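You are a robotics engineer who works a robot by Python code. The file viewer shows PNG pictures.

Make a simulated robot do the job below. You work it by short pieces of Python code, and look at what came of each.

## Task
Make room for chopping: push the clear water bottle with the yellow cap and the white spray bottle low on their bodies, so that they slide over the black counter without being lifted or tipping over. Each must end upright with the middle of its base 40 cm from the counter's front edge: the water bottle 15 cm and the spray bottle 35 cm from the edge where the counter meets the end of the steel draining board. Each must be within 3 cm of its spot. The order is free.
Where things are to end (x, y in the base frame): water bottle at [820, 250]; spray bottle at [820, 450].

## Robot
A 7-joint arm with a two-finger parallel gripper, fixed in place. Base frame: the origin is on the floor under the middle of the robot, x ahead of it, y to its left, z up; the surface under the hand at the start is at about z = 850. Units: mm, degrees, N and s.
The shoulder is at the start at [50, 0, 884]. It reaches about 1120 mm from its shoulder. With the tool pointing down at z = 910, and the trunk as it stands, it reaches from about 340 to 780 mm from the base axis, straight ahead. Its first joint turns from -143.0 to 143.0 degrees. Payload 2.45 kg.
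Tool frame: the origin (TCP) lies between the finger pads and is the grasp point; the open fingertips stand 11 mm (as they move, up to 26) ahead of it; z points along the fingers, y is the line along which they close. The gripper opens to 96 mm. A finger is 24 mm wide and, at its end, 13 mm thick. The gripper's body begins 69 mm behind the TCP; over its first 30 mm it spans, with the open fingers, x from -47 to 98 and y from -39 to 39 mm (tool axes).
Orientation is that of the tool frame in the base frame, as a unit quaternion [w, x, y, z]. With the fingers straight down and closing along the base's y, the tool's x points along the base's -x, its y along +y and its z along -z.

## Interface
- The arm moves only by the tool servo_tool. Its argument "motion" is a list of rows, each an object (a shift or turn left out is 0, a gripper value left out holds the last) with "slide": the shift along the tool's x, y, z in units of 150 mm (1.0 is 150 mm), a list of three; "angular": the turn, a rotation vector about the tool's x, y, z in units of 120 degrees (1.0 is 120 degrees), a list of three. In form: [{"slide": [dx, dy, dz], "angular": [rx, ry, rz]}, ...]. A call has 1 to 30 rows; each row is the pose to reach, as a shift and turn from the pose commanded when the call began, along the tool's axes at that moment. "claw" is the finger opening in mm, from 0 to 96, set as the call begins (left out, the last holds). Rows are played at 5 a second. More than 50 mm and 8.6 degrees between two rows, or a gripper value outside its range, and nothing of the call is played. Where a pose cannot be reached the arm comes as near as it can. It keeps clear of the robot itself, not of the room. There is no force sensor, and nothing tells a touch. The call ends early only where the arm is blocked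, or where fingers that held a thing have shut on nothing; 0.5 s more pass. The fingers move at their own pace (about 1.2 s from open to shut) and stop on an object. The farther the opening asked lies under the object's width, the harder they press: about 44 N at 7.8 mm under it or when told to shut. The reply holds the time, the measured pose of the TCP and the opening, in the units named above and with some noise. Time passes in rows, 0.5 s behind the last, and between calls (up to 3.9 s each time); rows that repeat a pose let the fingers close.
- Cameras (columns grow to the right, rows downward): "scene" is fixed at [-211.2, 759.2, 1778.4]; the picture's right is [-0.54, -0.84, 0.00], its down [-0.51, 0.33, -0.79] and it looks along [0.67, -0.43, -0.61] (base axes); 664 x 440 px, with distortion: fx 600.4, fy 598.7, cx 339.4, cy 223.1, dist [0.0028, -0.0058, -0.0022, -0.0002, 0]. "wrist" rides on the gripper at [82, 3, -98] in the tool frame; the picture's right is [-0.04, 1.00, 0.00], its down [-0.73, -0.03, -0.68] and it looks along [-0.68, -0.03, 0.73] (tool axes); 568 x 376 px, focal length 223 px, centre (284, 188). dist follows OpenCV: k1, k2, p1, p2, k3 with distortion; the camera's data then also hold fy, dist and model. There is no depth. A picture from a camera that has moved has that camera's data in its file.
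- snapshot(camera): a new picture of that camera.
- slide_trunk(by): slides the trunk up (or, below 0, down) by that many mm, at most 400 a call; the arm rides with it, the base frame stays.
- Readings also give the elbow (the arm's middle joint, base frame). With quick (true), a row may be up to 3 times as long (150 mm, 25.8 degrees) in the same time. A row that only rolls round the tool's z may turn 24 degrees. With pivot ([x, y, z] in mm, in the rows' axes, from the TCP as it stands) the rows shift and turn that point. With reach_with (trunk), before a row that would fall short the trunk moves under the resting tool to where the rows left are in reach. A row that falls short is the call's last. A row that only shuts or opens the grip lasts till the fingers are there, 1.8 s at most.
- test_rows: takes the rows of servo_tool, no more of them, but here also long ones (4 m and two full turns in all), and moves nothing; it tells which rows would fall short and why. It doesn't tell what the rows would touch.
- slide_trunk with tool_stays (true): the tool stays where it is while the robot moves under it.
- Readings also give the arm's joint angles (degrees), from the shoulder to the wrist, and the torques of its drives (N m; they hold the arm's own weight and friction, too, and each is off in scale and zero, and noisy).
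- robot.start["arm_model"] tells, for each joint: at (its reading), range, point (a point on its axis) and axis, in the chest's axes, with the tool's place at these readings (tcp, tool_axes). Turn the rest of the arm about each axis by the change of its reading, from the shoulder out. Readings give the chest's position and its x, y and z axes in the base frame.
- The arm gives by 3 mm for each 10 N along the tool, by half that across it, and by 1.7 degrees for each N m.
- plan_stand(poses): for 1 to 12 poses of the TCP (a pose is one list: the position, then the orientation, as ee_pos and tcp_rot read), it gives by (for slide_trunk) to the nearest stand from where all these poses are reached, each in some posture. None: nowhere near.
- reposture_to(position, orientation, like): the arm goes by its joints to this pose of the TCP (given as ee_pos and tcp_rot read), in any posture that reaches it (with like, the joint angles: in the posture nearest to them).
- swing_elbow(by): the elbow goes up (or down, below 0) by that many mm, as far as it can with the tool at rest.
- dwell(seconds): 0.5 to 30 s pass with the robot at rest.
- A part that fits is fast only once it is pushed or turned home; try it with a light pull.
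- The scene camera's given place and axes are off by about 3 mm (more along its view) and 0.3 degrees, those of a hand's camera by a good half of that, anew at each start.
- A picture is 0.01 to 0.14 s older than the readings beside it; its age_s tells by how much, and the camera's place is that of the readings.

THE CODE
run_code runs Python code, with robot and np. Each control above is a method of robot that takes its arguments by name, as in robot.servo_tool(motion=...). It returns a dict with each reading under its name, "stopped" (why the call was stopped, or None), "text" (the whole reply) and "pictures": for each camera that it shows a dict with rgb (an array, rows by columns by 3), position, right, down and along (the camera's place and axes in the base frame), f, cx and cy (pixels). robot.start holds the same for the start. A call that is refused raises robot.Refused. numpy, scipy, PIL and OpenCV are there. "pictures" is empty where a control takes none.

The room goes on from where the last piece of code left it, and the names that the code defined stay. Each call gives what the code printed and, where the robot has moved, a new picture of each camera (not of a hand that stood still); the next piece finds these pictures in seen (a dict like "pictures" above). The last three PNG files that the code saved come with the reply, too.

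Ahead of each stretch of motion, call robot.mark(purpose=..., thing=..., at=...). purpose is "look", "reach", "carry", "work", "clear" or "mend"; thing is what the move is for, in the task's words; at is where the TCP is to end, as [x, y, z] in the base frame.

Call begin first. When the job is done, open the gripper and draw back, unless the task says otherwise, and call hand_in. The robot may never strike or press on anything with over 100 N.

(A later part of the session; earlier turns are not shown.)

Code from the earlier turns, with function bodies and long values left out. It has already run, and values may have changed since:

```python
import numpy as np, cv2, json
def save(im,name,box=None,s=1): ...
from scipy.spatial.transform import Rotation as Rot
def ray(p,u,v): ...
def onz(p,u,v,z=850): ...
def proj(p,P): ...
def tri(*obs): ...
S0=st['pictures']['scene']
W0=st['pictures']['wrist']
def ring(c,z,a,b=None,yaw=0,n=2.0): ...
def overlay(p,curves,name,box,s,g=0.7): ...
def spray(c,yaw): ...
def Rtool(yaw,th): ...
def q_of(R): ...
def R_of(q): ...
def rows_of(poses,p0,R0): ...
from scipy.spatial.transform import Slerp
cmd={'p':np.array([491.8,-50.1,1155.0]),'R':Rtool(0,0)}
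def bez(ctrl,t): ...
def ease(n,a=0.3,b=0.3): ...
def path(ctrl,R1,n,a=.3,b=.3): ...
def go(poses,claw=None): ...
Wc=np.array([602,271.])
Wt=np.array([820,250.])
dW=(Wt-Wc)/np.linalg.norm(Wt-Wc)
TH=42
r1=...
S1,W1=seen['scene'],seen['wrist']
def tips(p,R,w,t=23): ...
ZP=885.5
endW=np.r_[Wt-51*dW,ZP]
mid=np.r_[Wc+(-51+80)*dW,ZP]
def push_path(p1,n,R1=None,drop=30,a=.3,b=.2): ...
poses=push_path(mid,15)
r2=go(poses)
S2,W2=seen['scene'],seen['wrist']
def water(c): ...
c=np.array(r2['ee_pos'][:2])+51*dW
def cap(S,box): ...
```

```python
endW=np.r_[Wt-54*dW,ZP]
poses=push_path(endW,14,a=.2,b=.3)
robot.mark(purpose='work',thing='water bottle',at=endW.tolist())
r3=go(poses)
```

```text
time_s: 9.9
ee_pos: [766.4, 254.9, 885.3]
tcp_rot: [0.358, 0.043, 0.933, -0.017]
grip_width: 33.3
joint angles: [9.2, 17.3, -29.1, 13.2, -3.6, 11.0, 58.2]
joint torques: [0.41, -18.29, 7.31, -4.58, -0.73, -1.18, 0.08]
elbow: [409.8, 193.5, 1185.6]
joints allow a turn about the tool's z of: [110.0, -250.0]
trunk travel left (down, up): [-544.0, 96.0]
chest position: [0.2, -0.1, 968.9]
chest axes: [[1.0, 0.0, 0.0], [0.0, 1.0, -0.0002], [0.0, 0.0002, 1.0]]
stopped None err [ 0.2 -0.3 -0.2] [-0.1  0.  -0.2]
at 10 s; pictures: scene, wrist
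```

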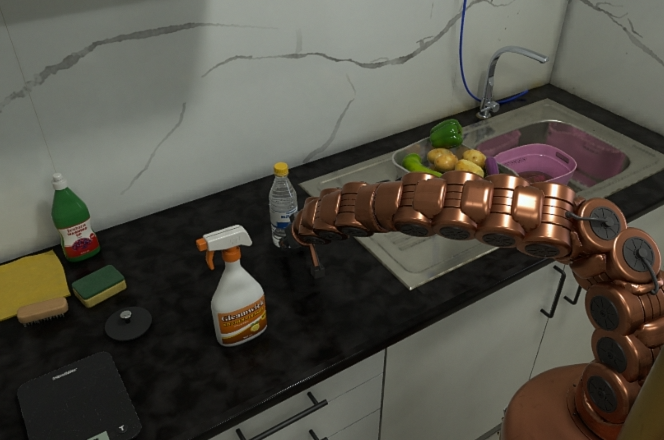

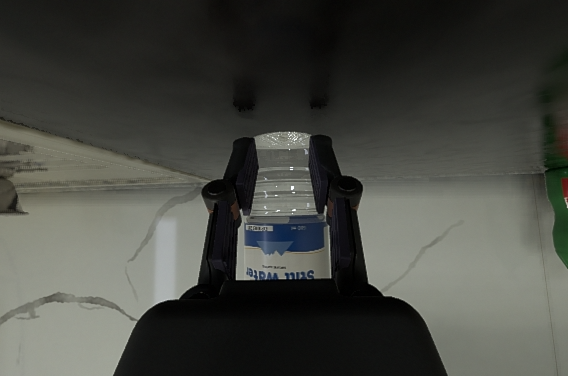

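```python
S3,W3=seen['scene'],seen['wrist']
u,v,n=cap(S3,(260,140,350,240));print(u,v,n,onz(S3,u,v,1055))
def spray(c,yaw): return [ring(c,853,29,52,yaw,2.6),ring(c,950,30,54,yaw,2.6),ring(c,1045,15)]
overlay(S3,water(Wt)+spray((606,471),-5.5),'a.png',(180,150,360,360),5)
overlay(W1,spray((606,471),-5.5),'b.png',(400,90,568,376),4)
Sc=np.array([605,471.]);St=np.array([820,450.]);dS=(St-Sc)/np.linalg.norm(St-Sc);yS=np.degrees(np.arctan2(dS[1],dS[0]))
preS=np.r_[Sc-92*dS,897]
poses=path([[570,274,895],[480,250,915],[465,470,910],preS],Rtool(yS,TH),17,a=.3,b=.25)
P=np.array([p for p,_ in poses]);print(yS,np.c_[P,np.linalg.norm(np.diff([cmd['p']]+list(P),axis=0),axis=1)])
B=ring(Sc,0,31,56,-5.5,3)[:,:2]
def clear(p,R):
    pts=[[x,y,z] for x in (-12,12) for y in (-42,42) for z in (24,-30)]+[[-50,y,z] for y in (-60,0,60) for z in (-69,-120)]+[[-70,y,-200] for y in(-70,70)]
    Q=(p+R.apply(pts))[:,:2];return np.min(np.linalg.norm(Q[:,None]-B[None],axis=2))
print([round(clear(*x)) for x in poses])
endS=np.r_[St-52*dS,ZP]
allp=poses+[(preS+(endS-preS)*k,Rtool(yS,TH)) for k in np.linspace(.1,1.04,10)]
print(robot.test_rows(motion=rows_of(allp,cmd['p'],cmd['R']))['text'])
```

```text
280.59420289855075 168.67391304347825 138 [ 823.6  252.5 1055. ]
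-5.578636255393385 [[761.3 255.6 885.7   4.9]
 [747.2 256.9 886.5  14.3]
 [725.  258.7 887.8  22.2]
 [697.  261.  889.6  28.1]
 [665.9 263.8 891.9  31.4]
 [634.2 267.9 894.5  32. ]
 [603.  274.2 897.4  32. ]
 [572.8 284.3 900.4  32. ]
 [545.  299.9 903.2  32. ]
 [521.8 321.8 905.5  31.9]
 [504.9 348.8 906.9  32. ]
 [494.4 379.  907.2  32. ]
 [489.8 410.7 906.4  32. ]
 [491.1 441.1 904.5  30.6]
 [498.  465.3 901.6  25.3]
 [508.3 477.8 898.4  16.5]
 [513.4 479.9 897.    5.8]]
[109, 99, 87, 77, 74, 77, 80, 75, 73, 67, 58, 54, 54, 55, 51, 44, 39]
every row is in reach
at 10 s; pictures: scene, wrist, a.png, b.png
```

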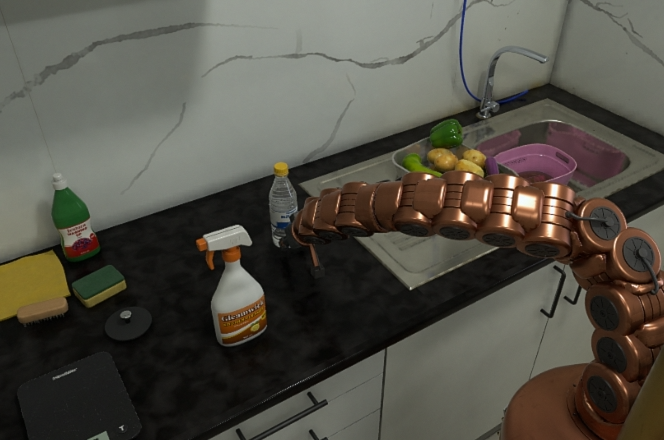

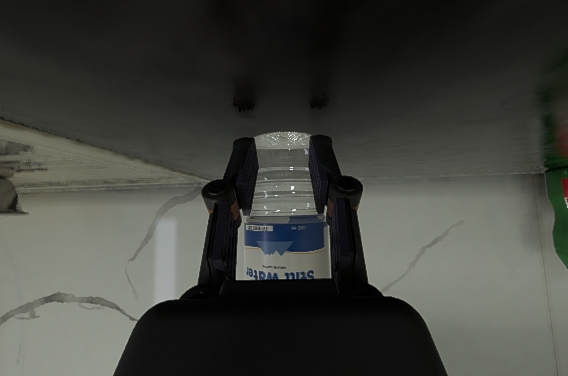

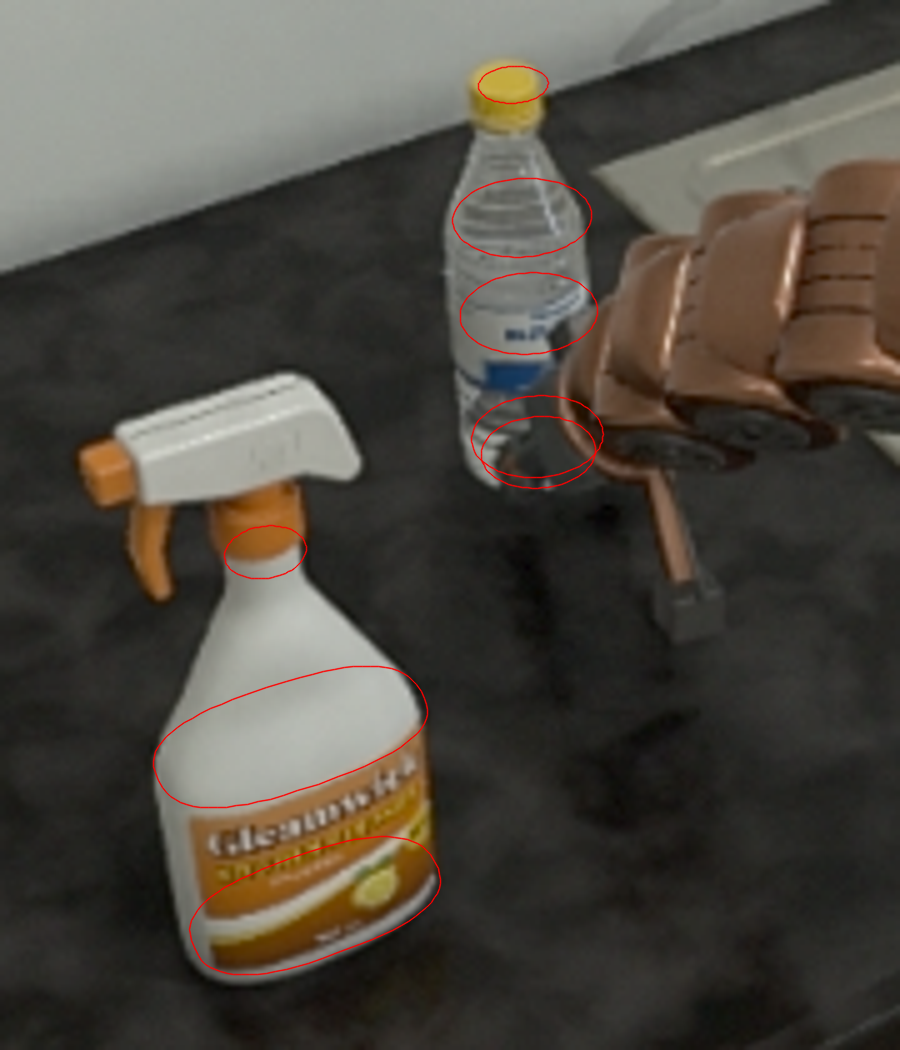

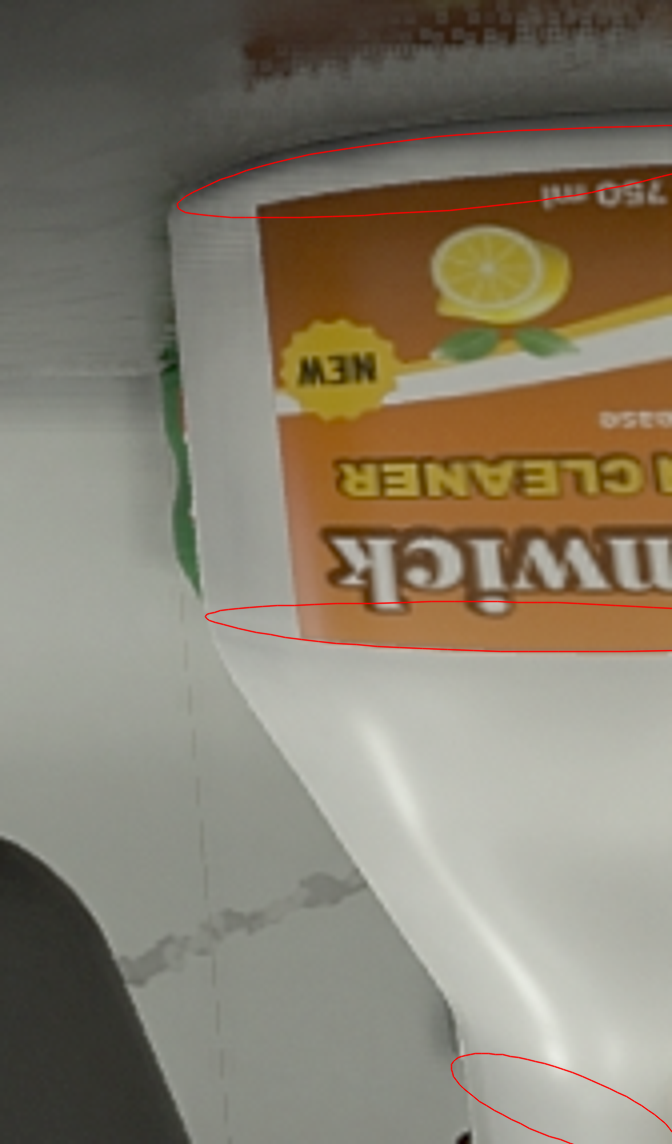

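```python
robot.mark(purpose='reach',thing='spray bottle',at=preS.tolist())
r4=go(poses,claw=46)
```

```text
time_s: 13.9
ee_pos: [514.8, 481.4, 898.7]
tcp_rot: [0.358, 0.043, 0.933, -0.017]
grip_width: 45.7
joint angles: [-27.8, 14.5, -29.3, 16.3, -4.6, 16.0, 86.5]
joint torques: [-0.04, -15.74, 6.09, -2.56, -1.06, -0.15, 0.1]
elbow: [208.7, 356.6, 1208.3]
joints allow a turn about the tool's z of: [80.0, -280.0]
trunk travel left (down, up): [-544.0, 96.0]
chest position: [0.2, 0.0, 968.8]
chest axes: [[1.0, 0.0, 0.0], [0.0, 1.0, -0.0003], [0.0, 0.0003, 1.0]]
stopped None err [1.4 1.5 1.7] [-0.1  0.  -0.2]
at 14 s; pictures: scene, wrist
```

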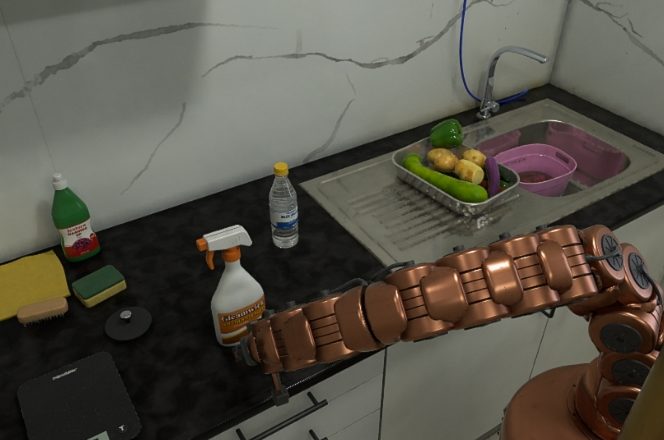

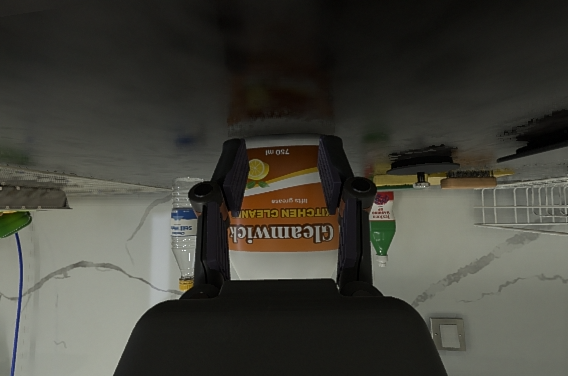

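```python
S4,W4=seen['scene'],seen['wrist']
overlay(W4,spray(Sc,-5.5)+water(Wt)+tips(r4['ee_pos'],R_of(r4['tcp_rot']),45.7,22),'a.png',(160,110,400,300),5)
print('lemon',tri((W4,257,169),(W1,400+488/4-.5,90+266/4-.5)),tri((W4,257,169),(W1,400+488/4-.5,90+266/4-.5),(S0,180+452/6-.5,200+766/6-.5)))
print('750ml',tri((W4,277.5,151),(W1,400+603/4-.5,90+195/4-.5)))
overlay(S4,water(Wt)+spray(Sc,-5.5),'b.png',(180,150,360,380),5)
```

```text
lemon (array([574. , 450.1, 880.5]), [1.3, 1.3]) (array([576.7, 452.4, 879.9]), [3.2, 1.2, 2.9])
750ml (array([571.7, 468.5, 867.6]), [0.1, 0.1])
at 14 s; pictures: a.png, b.png
```

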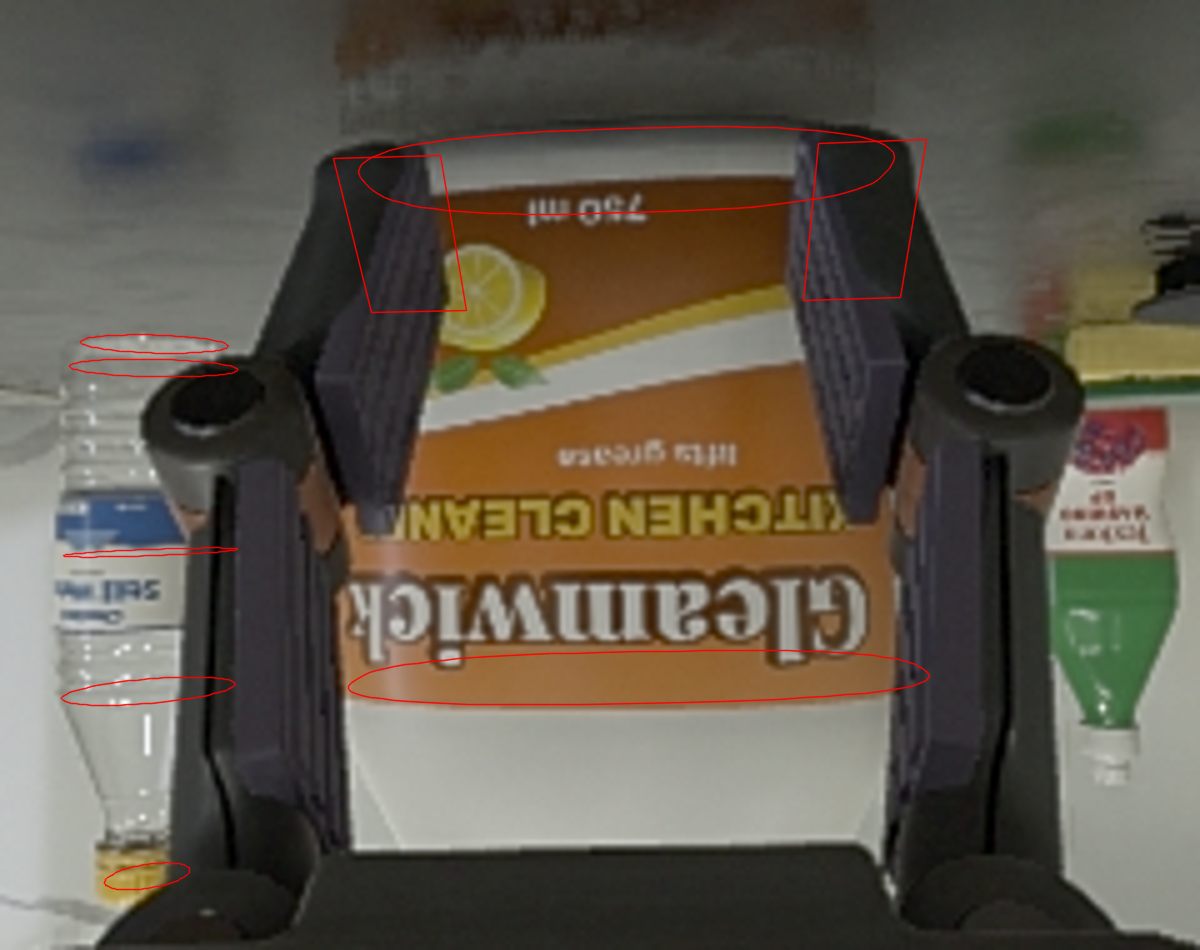

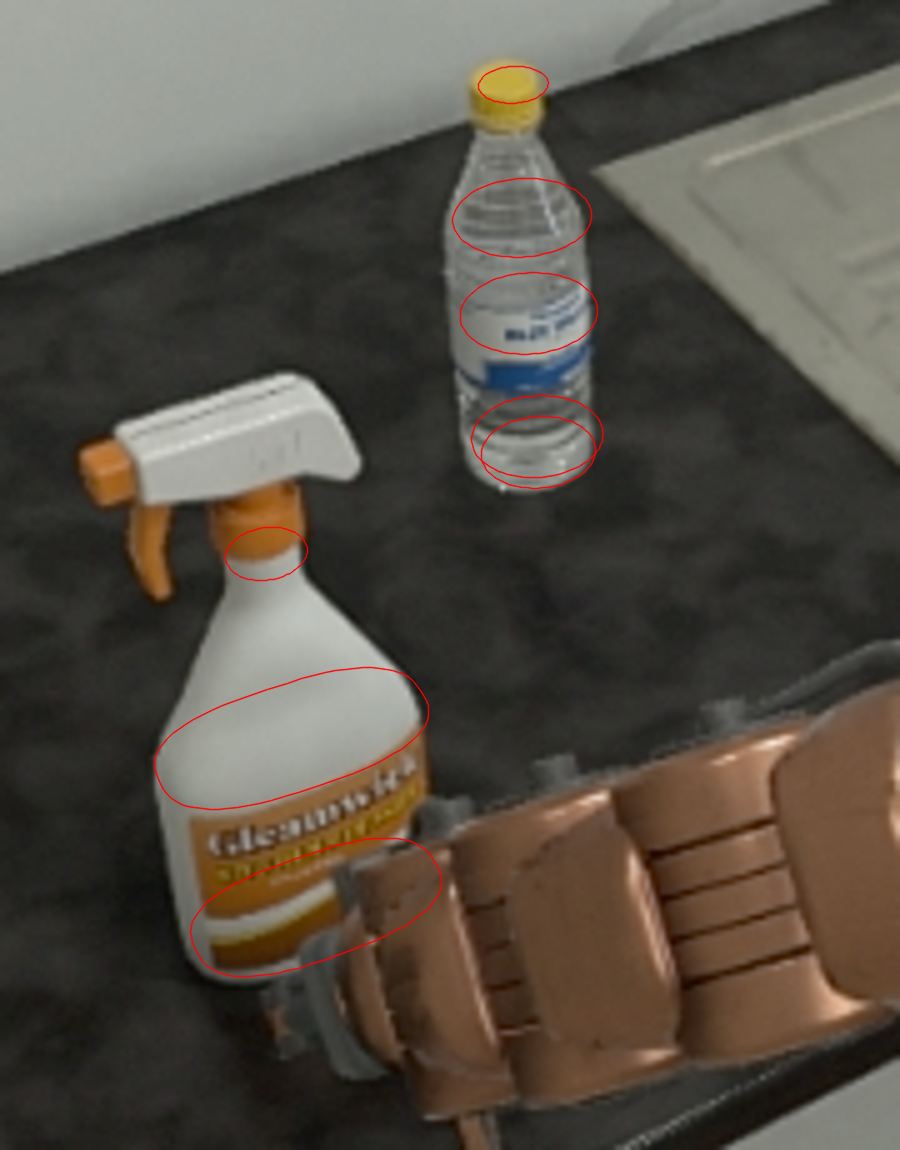

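```python
ZS=884
endS=np.r_[St-53*dS,ZS]
midS=np.r_[Sc+(-53+80)*dS,ZS]
poses=push_path(midS,16)
robot.mark(purpose='work',thing='spray bottle',at=endS.tolist())
r5=go(poses)
```

```text
time_s: 17.6
ee_pos: [632.7, 469.4, 884.0]
tcp_rot: [0.358, 0.044, 0.933, -0.018]
grip_width: 45.7
joint angles: [-16.1, 19.7, -26.3, 10.8, -19.4, 18.2, 82.4]
joint torques: [1.23, -16.14, 5.86, -2.43, -1.3, 0.58, 0.15]
elbow: [327.2, 328.1, 1176.8]
joints allow a turn about the tool's z of: [90.0, -260.0]
trunk travel left (down, up): [-544.0, 96.0]
chest position: [0.1, 0.0, 968.7]
chest axes: [[1.0, 0.0, 0.0001], [0.0, 1.0, -0.0003], [-0.0001, 0.0003, 1.0]]
stopped None err [0.8 1.  0. ] [-0.   0.  -0.2]
at 18 s; pictures: scene, wrist
```

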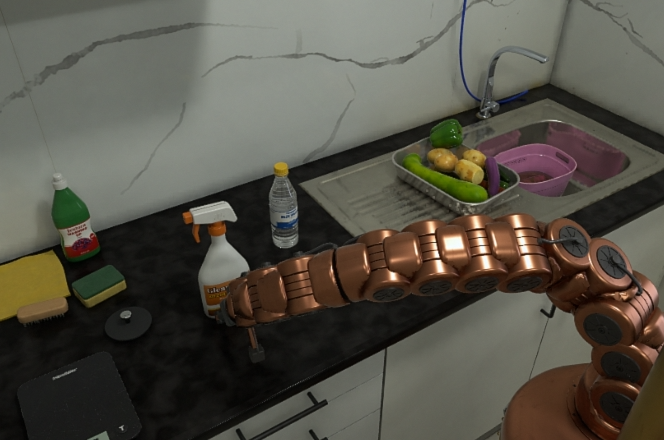

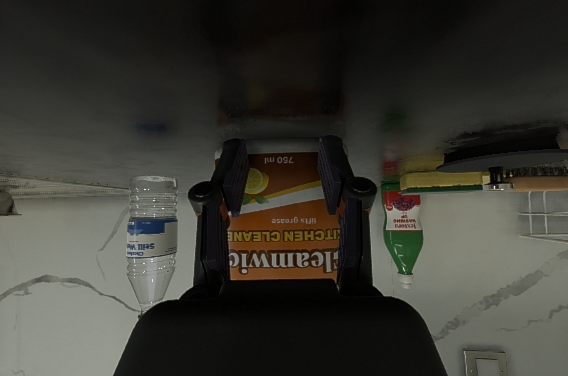

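```python
S5,W5=seen['scene'],seen['wrist']
c=np.array(r5['ee_pos'][:2])+53*dS;print(c)
def collar(S,c):
    u0,v0=proj(S,[c[0],c[1],1060])[0]
    h=cv2.cvtColor(S['rgb'],cv2.COLOR_RGB2HSV);m=(h[...,0]>5)&(h[...,0]<20)&(h[...,1]>150)&(h[...,2]>50)
    v,u=np.nonzero(m);k=(abs(u-u0)<14)&(abs(v-v0)<14);return onz(S,u[k].mean(),v[k].mean(),1055),k.sum()
print(collar(S0,Sc),collar(S5,c))
overlay(S5,spray(c,-5.5),'a.png',(160,150,340,380),4)
poses=push_path(endS,15,a=.2,b=.3)
print(robot.test_rows(motion=rows_of(poses,cmd['p'],cmd['R']))['text'])
```

```text
[685.4 464.2]
(array([ 611.1,  469.9, 1055. ]), np.int64(228)) (array([ 697.2,  461.3, 1055. ]), np.int64(210))
every row is in reach
at 18 s; pictures: scene, wrist, a.png
```

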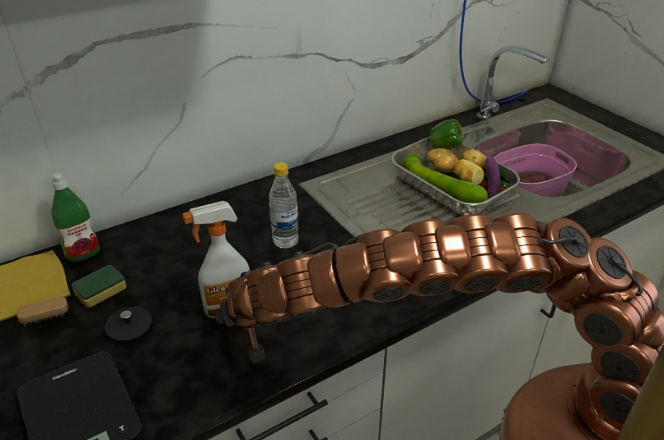

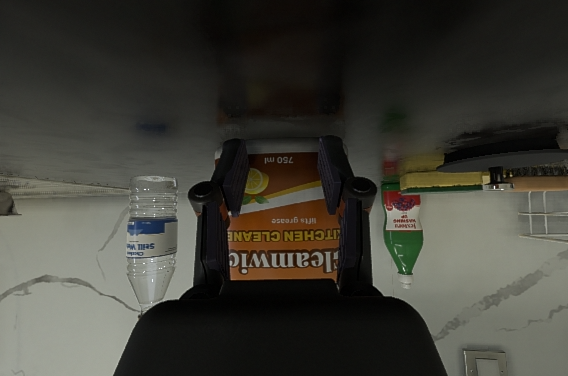

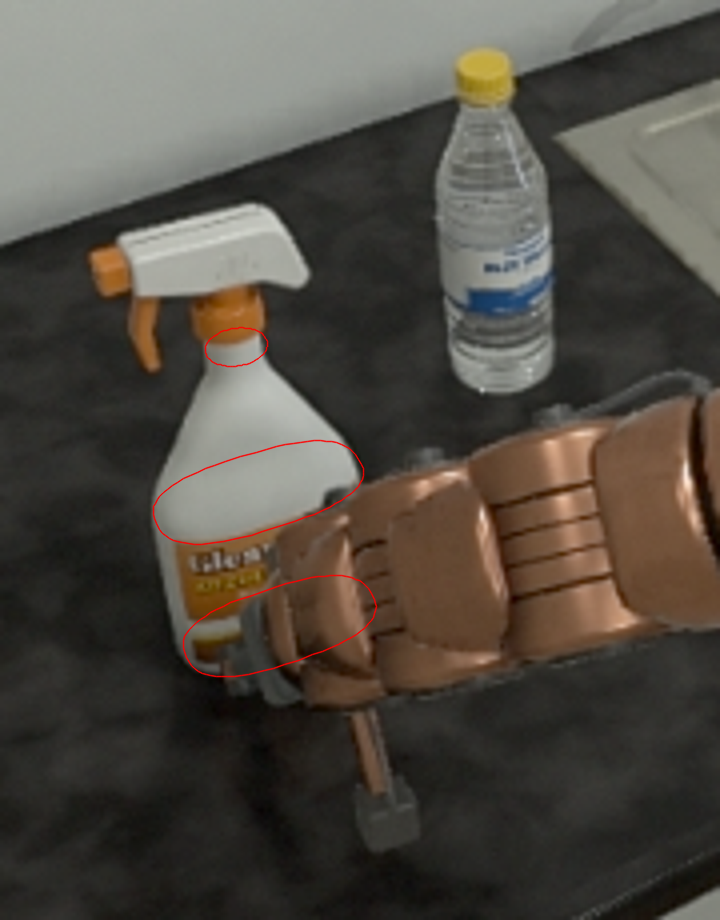

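```python
endS=np.r_[St-57*dS,ZS]
poses=push_path(endS,15,a=.2,b=.3)
robot.mark(purpose='work',thing='spray bottle',at=endS.tolist())
r6=go(poses)
S6=robot.snapshot(camera='scene')['pictures']['scene']
print(collar(S6,St)[0][:2]-collar(S0,Sc)[0][:2]+Sc)
overlay(S6,spray(St,-5.5)+water(Wt),'a.png',(140,140,340,320),5)
```

```text
time_s: 20.9
ee_pos: [762.3, 454.6, 885.5]
tcp_rot: [0.358, 0.043, 0.933, -0.017]
grip_width: 45.7
joint angles: [-17.7, 28.1, -16.8, 1.0, -33.5, 23.1, 63.3]
joint torques: [2.18, -19.75, 2.86, -3.98, -1.8, -0.2, 0.1]
elbow: [434.4, 309.5, 1102.9]
joints allow a turn about the tool's z of: [130.0, -230.0]
trunk travel left (down, up): [-544.0, 96.0]
chest position: [0.1, 0.0, 968.8]
chest axes: [[1.0, 0.0001, 0.0001], [-0.0001, 1.0, -0.0003], [-0.0001, 0.0003, 1.0]]
stopped None err [-1.  -0.9  1.5] [-0.1  0.  -0.2]
[825.8 448.6]
at 21 s; pictures: scene, wrist, a.png
```

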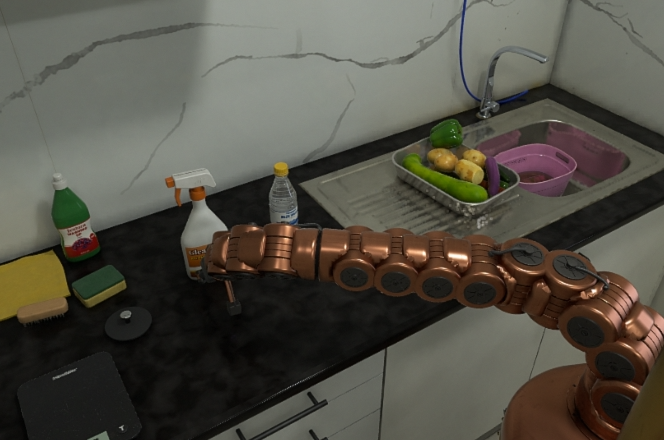

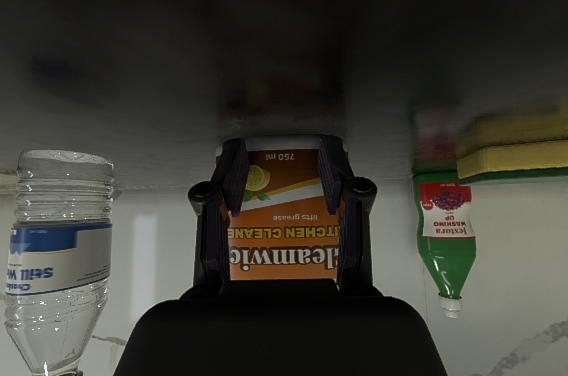

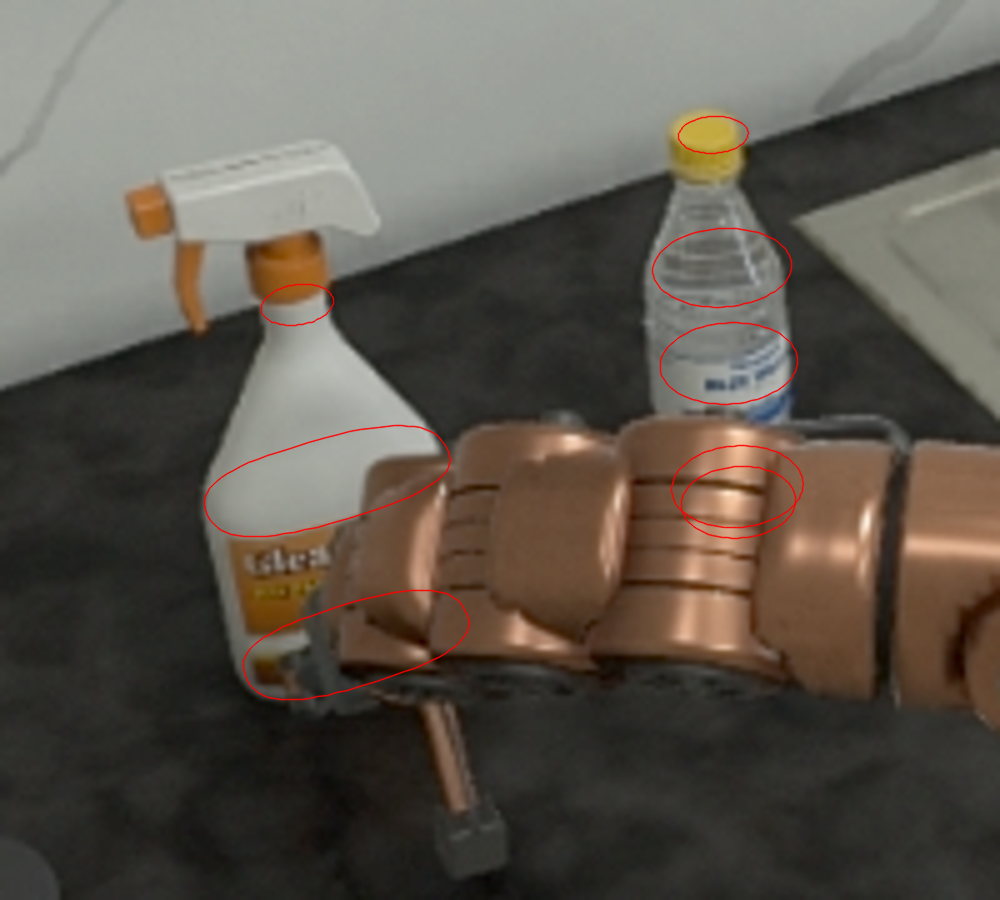

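```python
out=np.array([560,470,950.])
poses=path([[660,465,890],out],cmd['R'],10,a=.35,b=.3)
t=robot.test_rows(motion=rows_of(poses,cmd['p'],cmd['R']))['text'];print(t)
if 'every row is in reach' in t:
    robot.mark(purpose='clear',thing='spray bottle',at=out.tolist())
    r7=go(poses,claw=96)
S7=robot.snapshot(camera='scene')['pictures']['scene'];W7=robot.snapshot(camera='wrist')['pictures']['wrist']
print('spray',collar(S7,St)[0][:2]-collar(S0,Sc)[0][:2]+Sc)
u,v,n=cap(S7,(260,140,350,240));print('water',onz(S7,u,v,1055))
overlay(S7,spray(St,-5.5)+water(Wt),'a.png',(140,140,340,320),5)
overlay(W7,spray(St,-5.5)+water(Wt),'b.png',(80,80,400,300),3)
save(np.clip(np.abs(S7['rgb'].astype(int)-S0['rgb'])*3,0,255),'c.png')
```

```text
every row is in reach
time_s: 23.4
ee_pos: [559.7, 469.7, 949.0]
tcp_rot: [0.358, 0.046, 0.933, -0.018]
grip_width: 95.7
joint angles: [-22.4, 14.1, -27.7, 14.3, -3.9, 17.7, 78.3]
joint torques: [0.2, -16.65, 6.49, -2.05, -1.25, -0.82, 0.12]
elbow: [240.4, 339.0, 1234.5]
joints allow a turn about the tool's z of: [90.0, -260.0]
trunk travel left (down, up): [-544.0, 96.0]
chest position: [0.3, 0.0, 968.7]
chest axes: [[1.0, -0.0001, -0.0001], [0.0001, 1.0, -0.0003], [0.0001, 0.0003, 1.0]]
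stopped None err [-0.3 -0.3 -1. ] [0.1 0.  0. ]
spray [825.8 448.6]
water [ 823.4  252.8 1055. ]
at 23 s; pictures: scene, wrist, a.png, b.png, c.png
```

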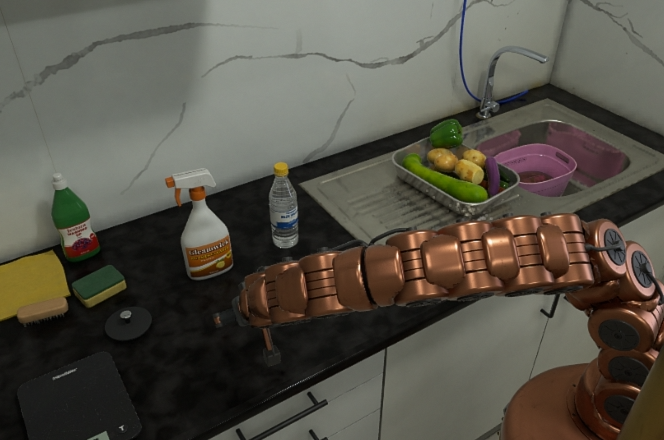

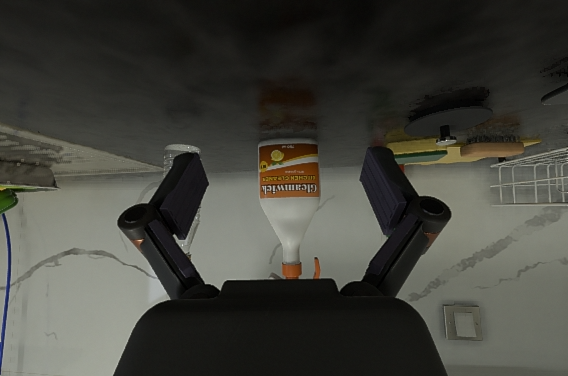

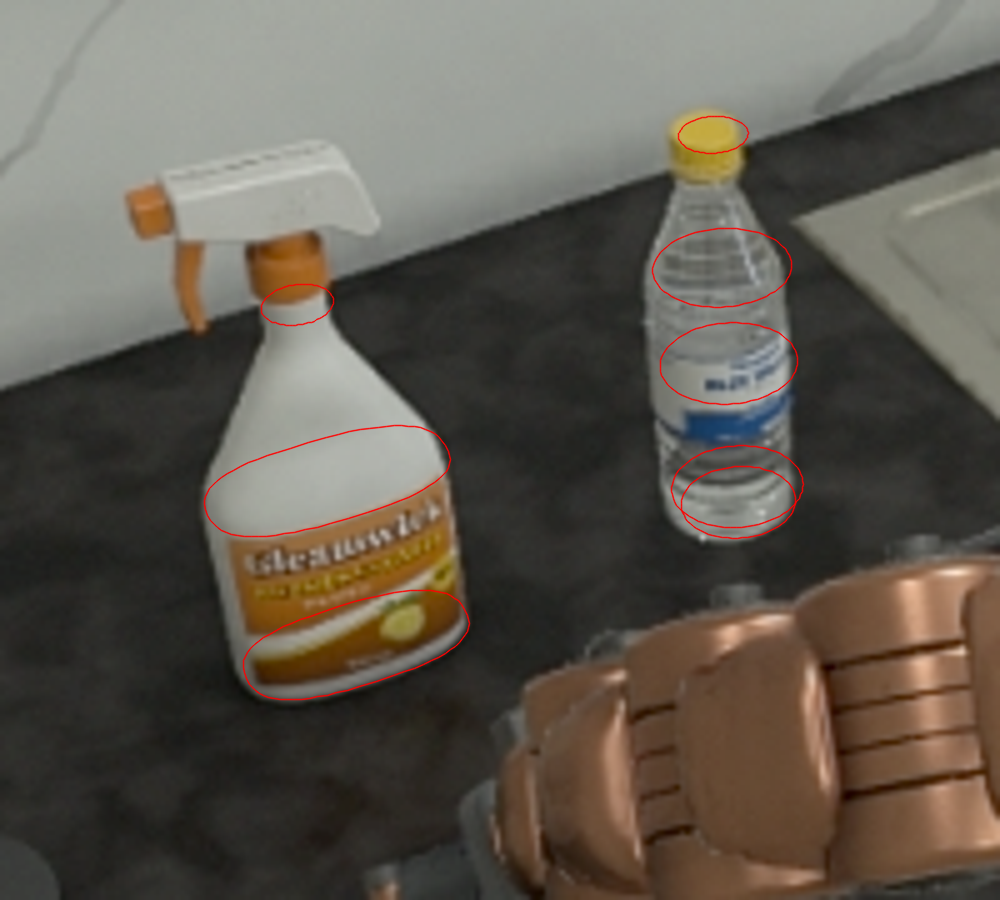

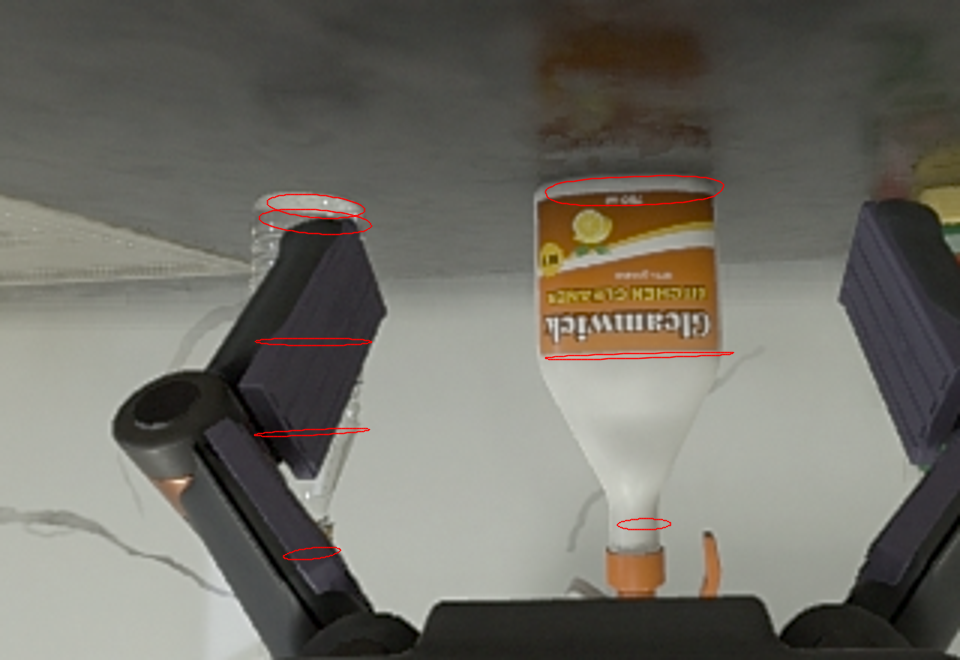

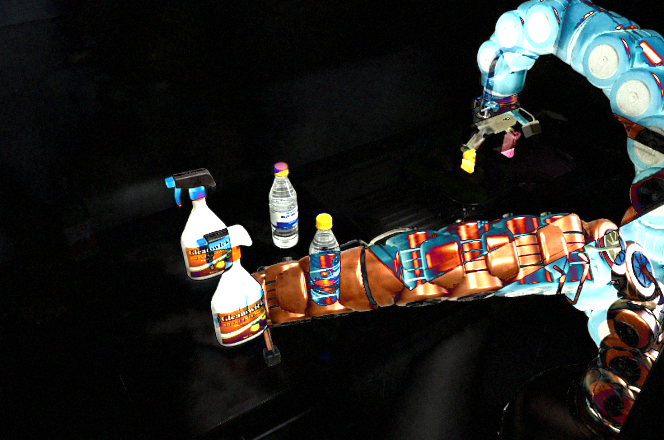

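Request:
hand_in()

```text
Handed in.
```

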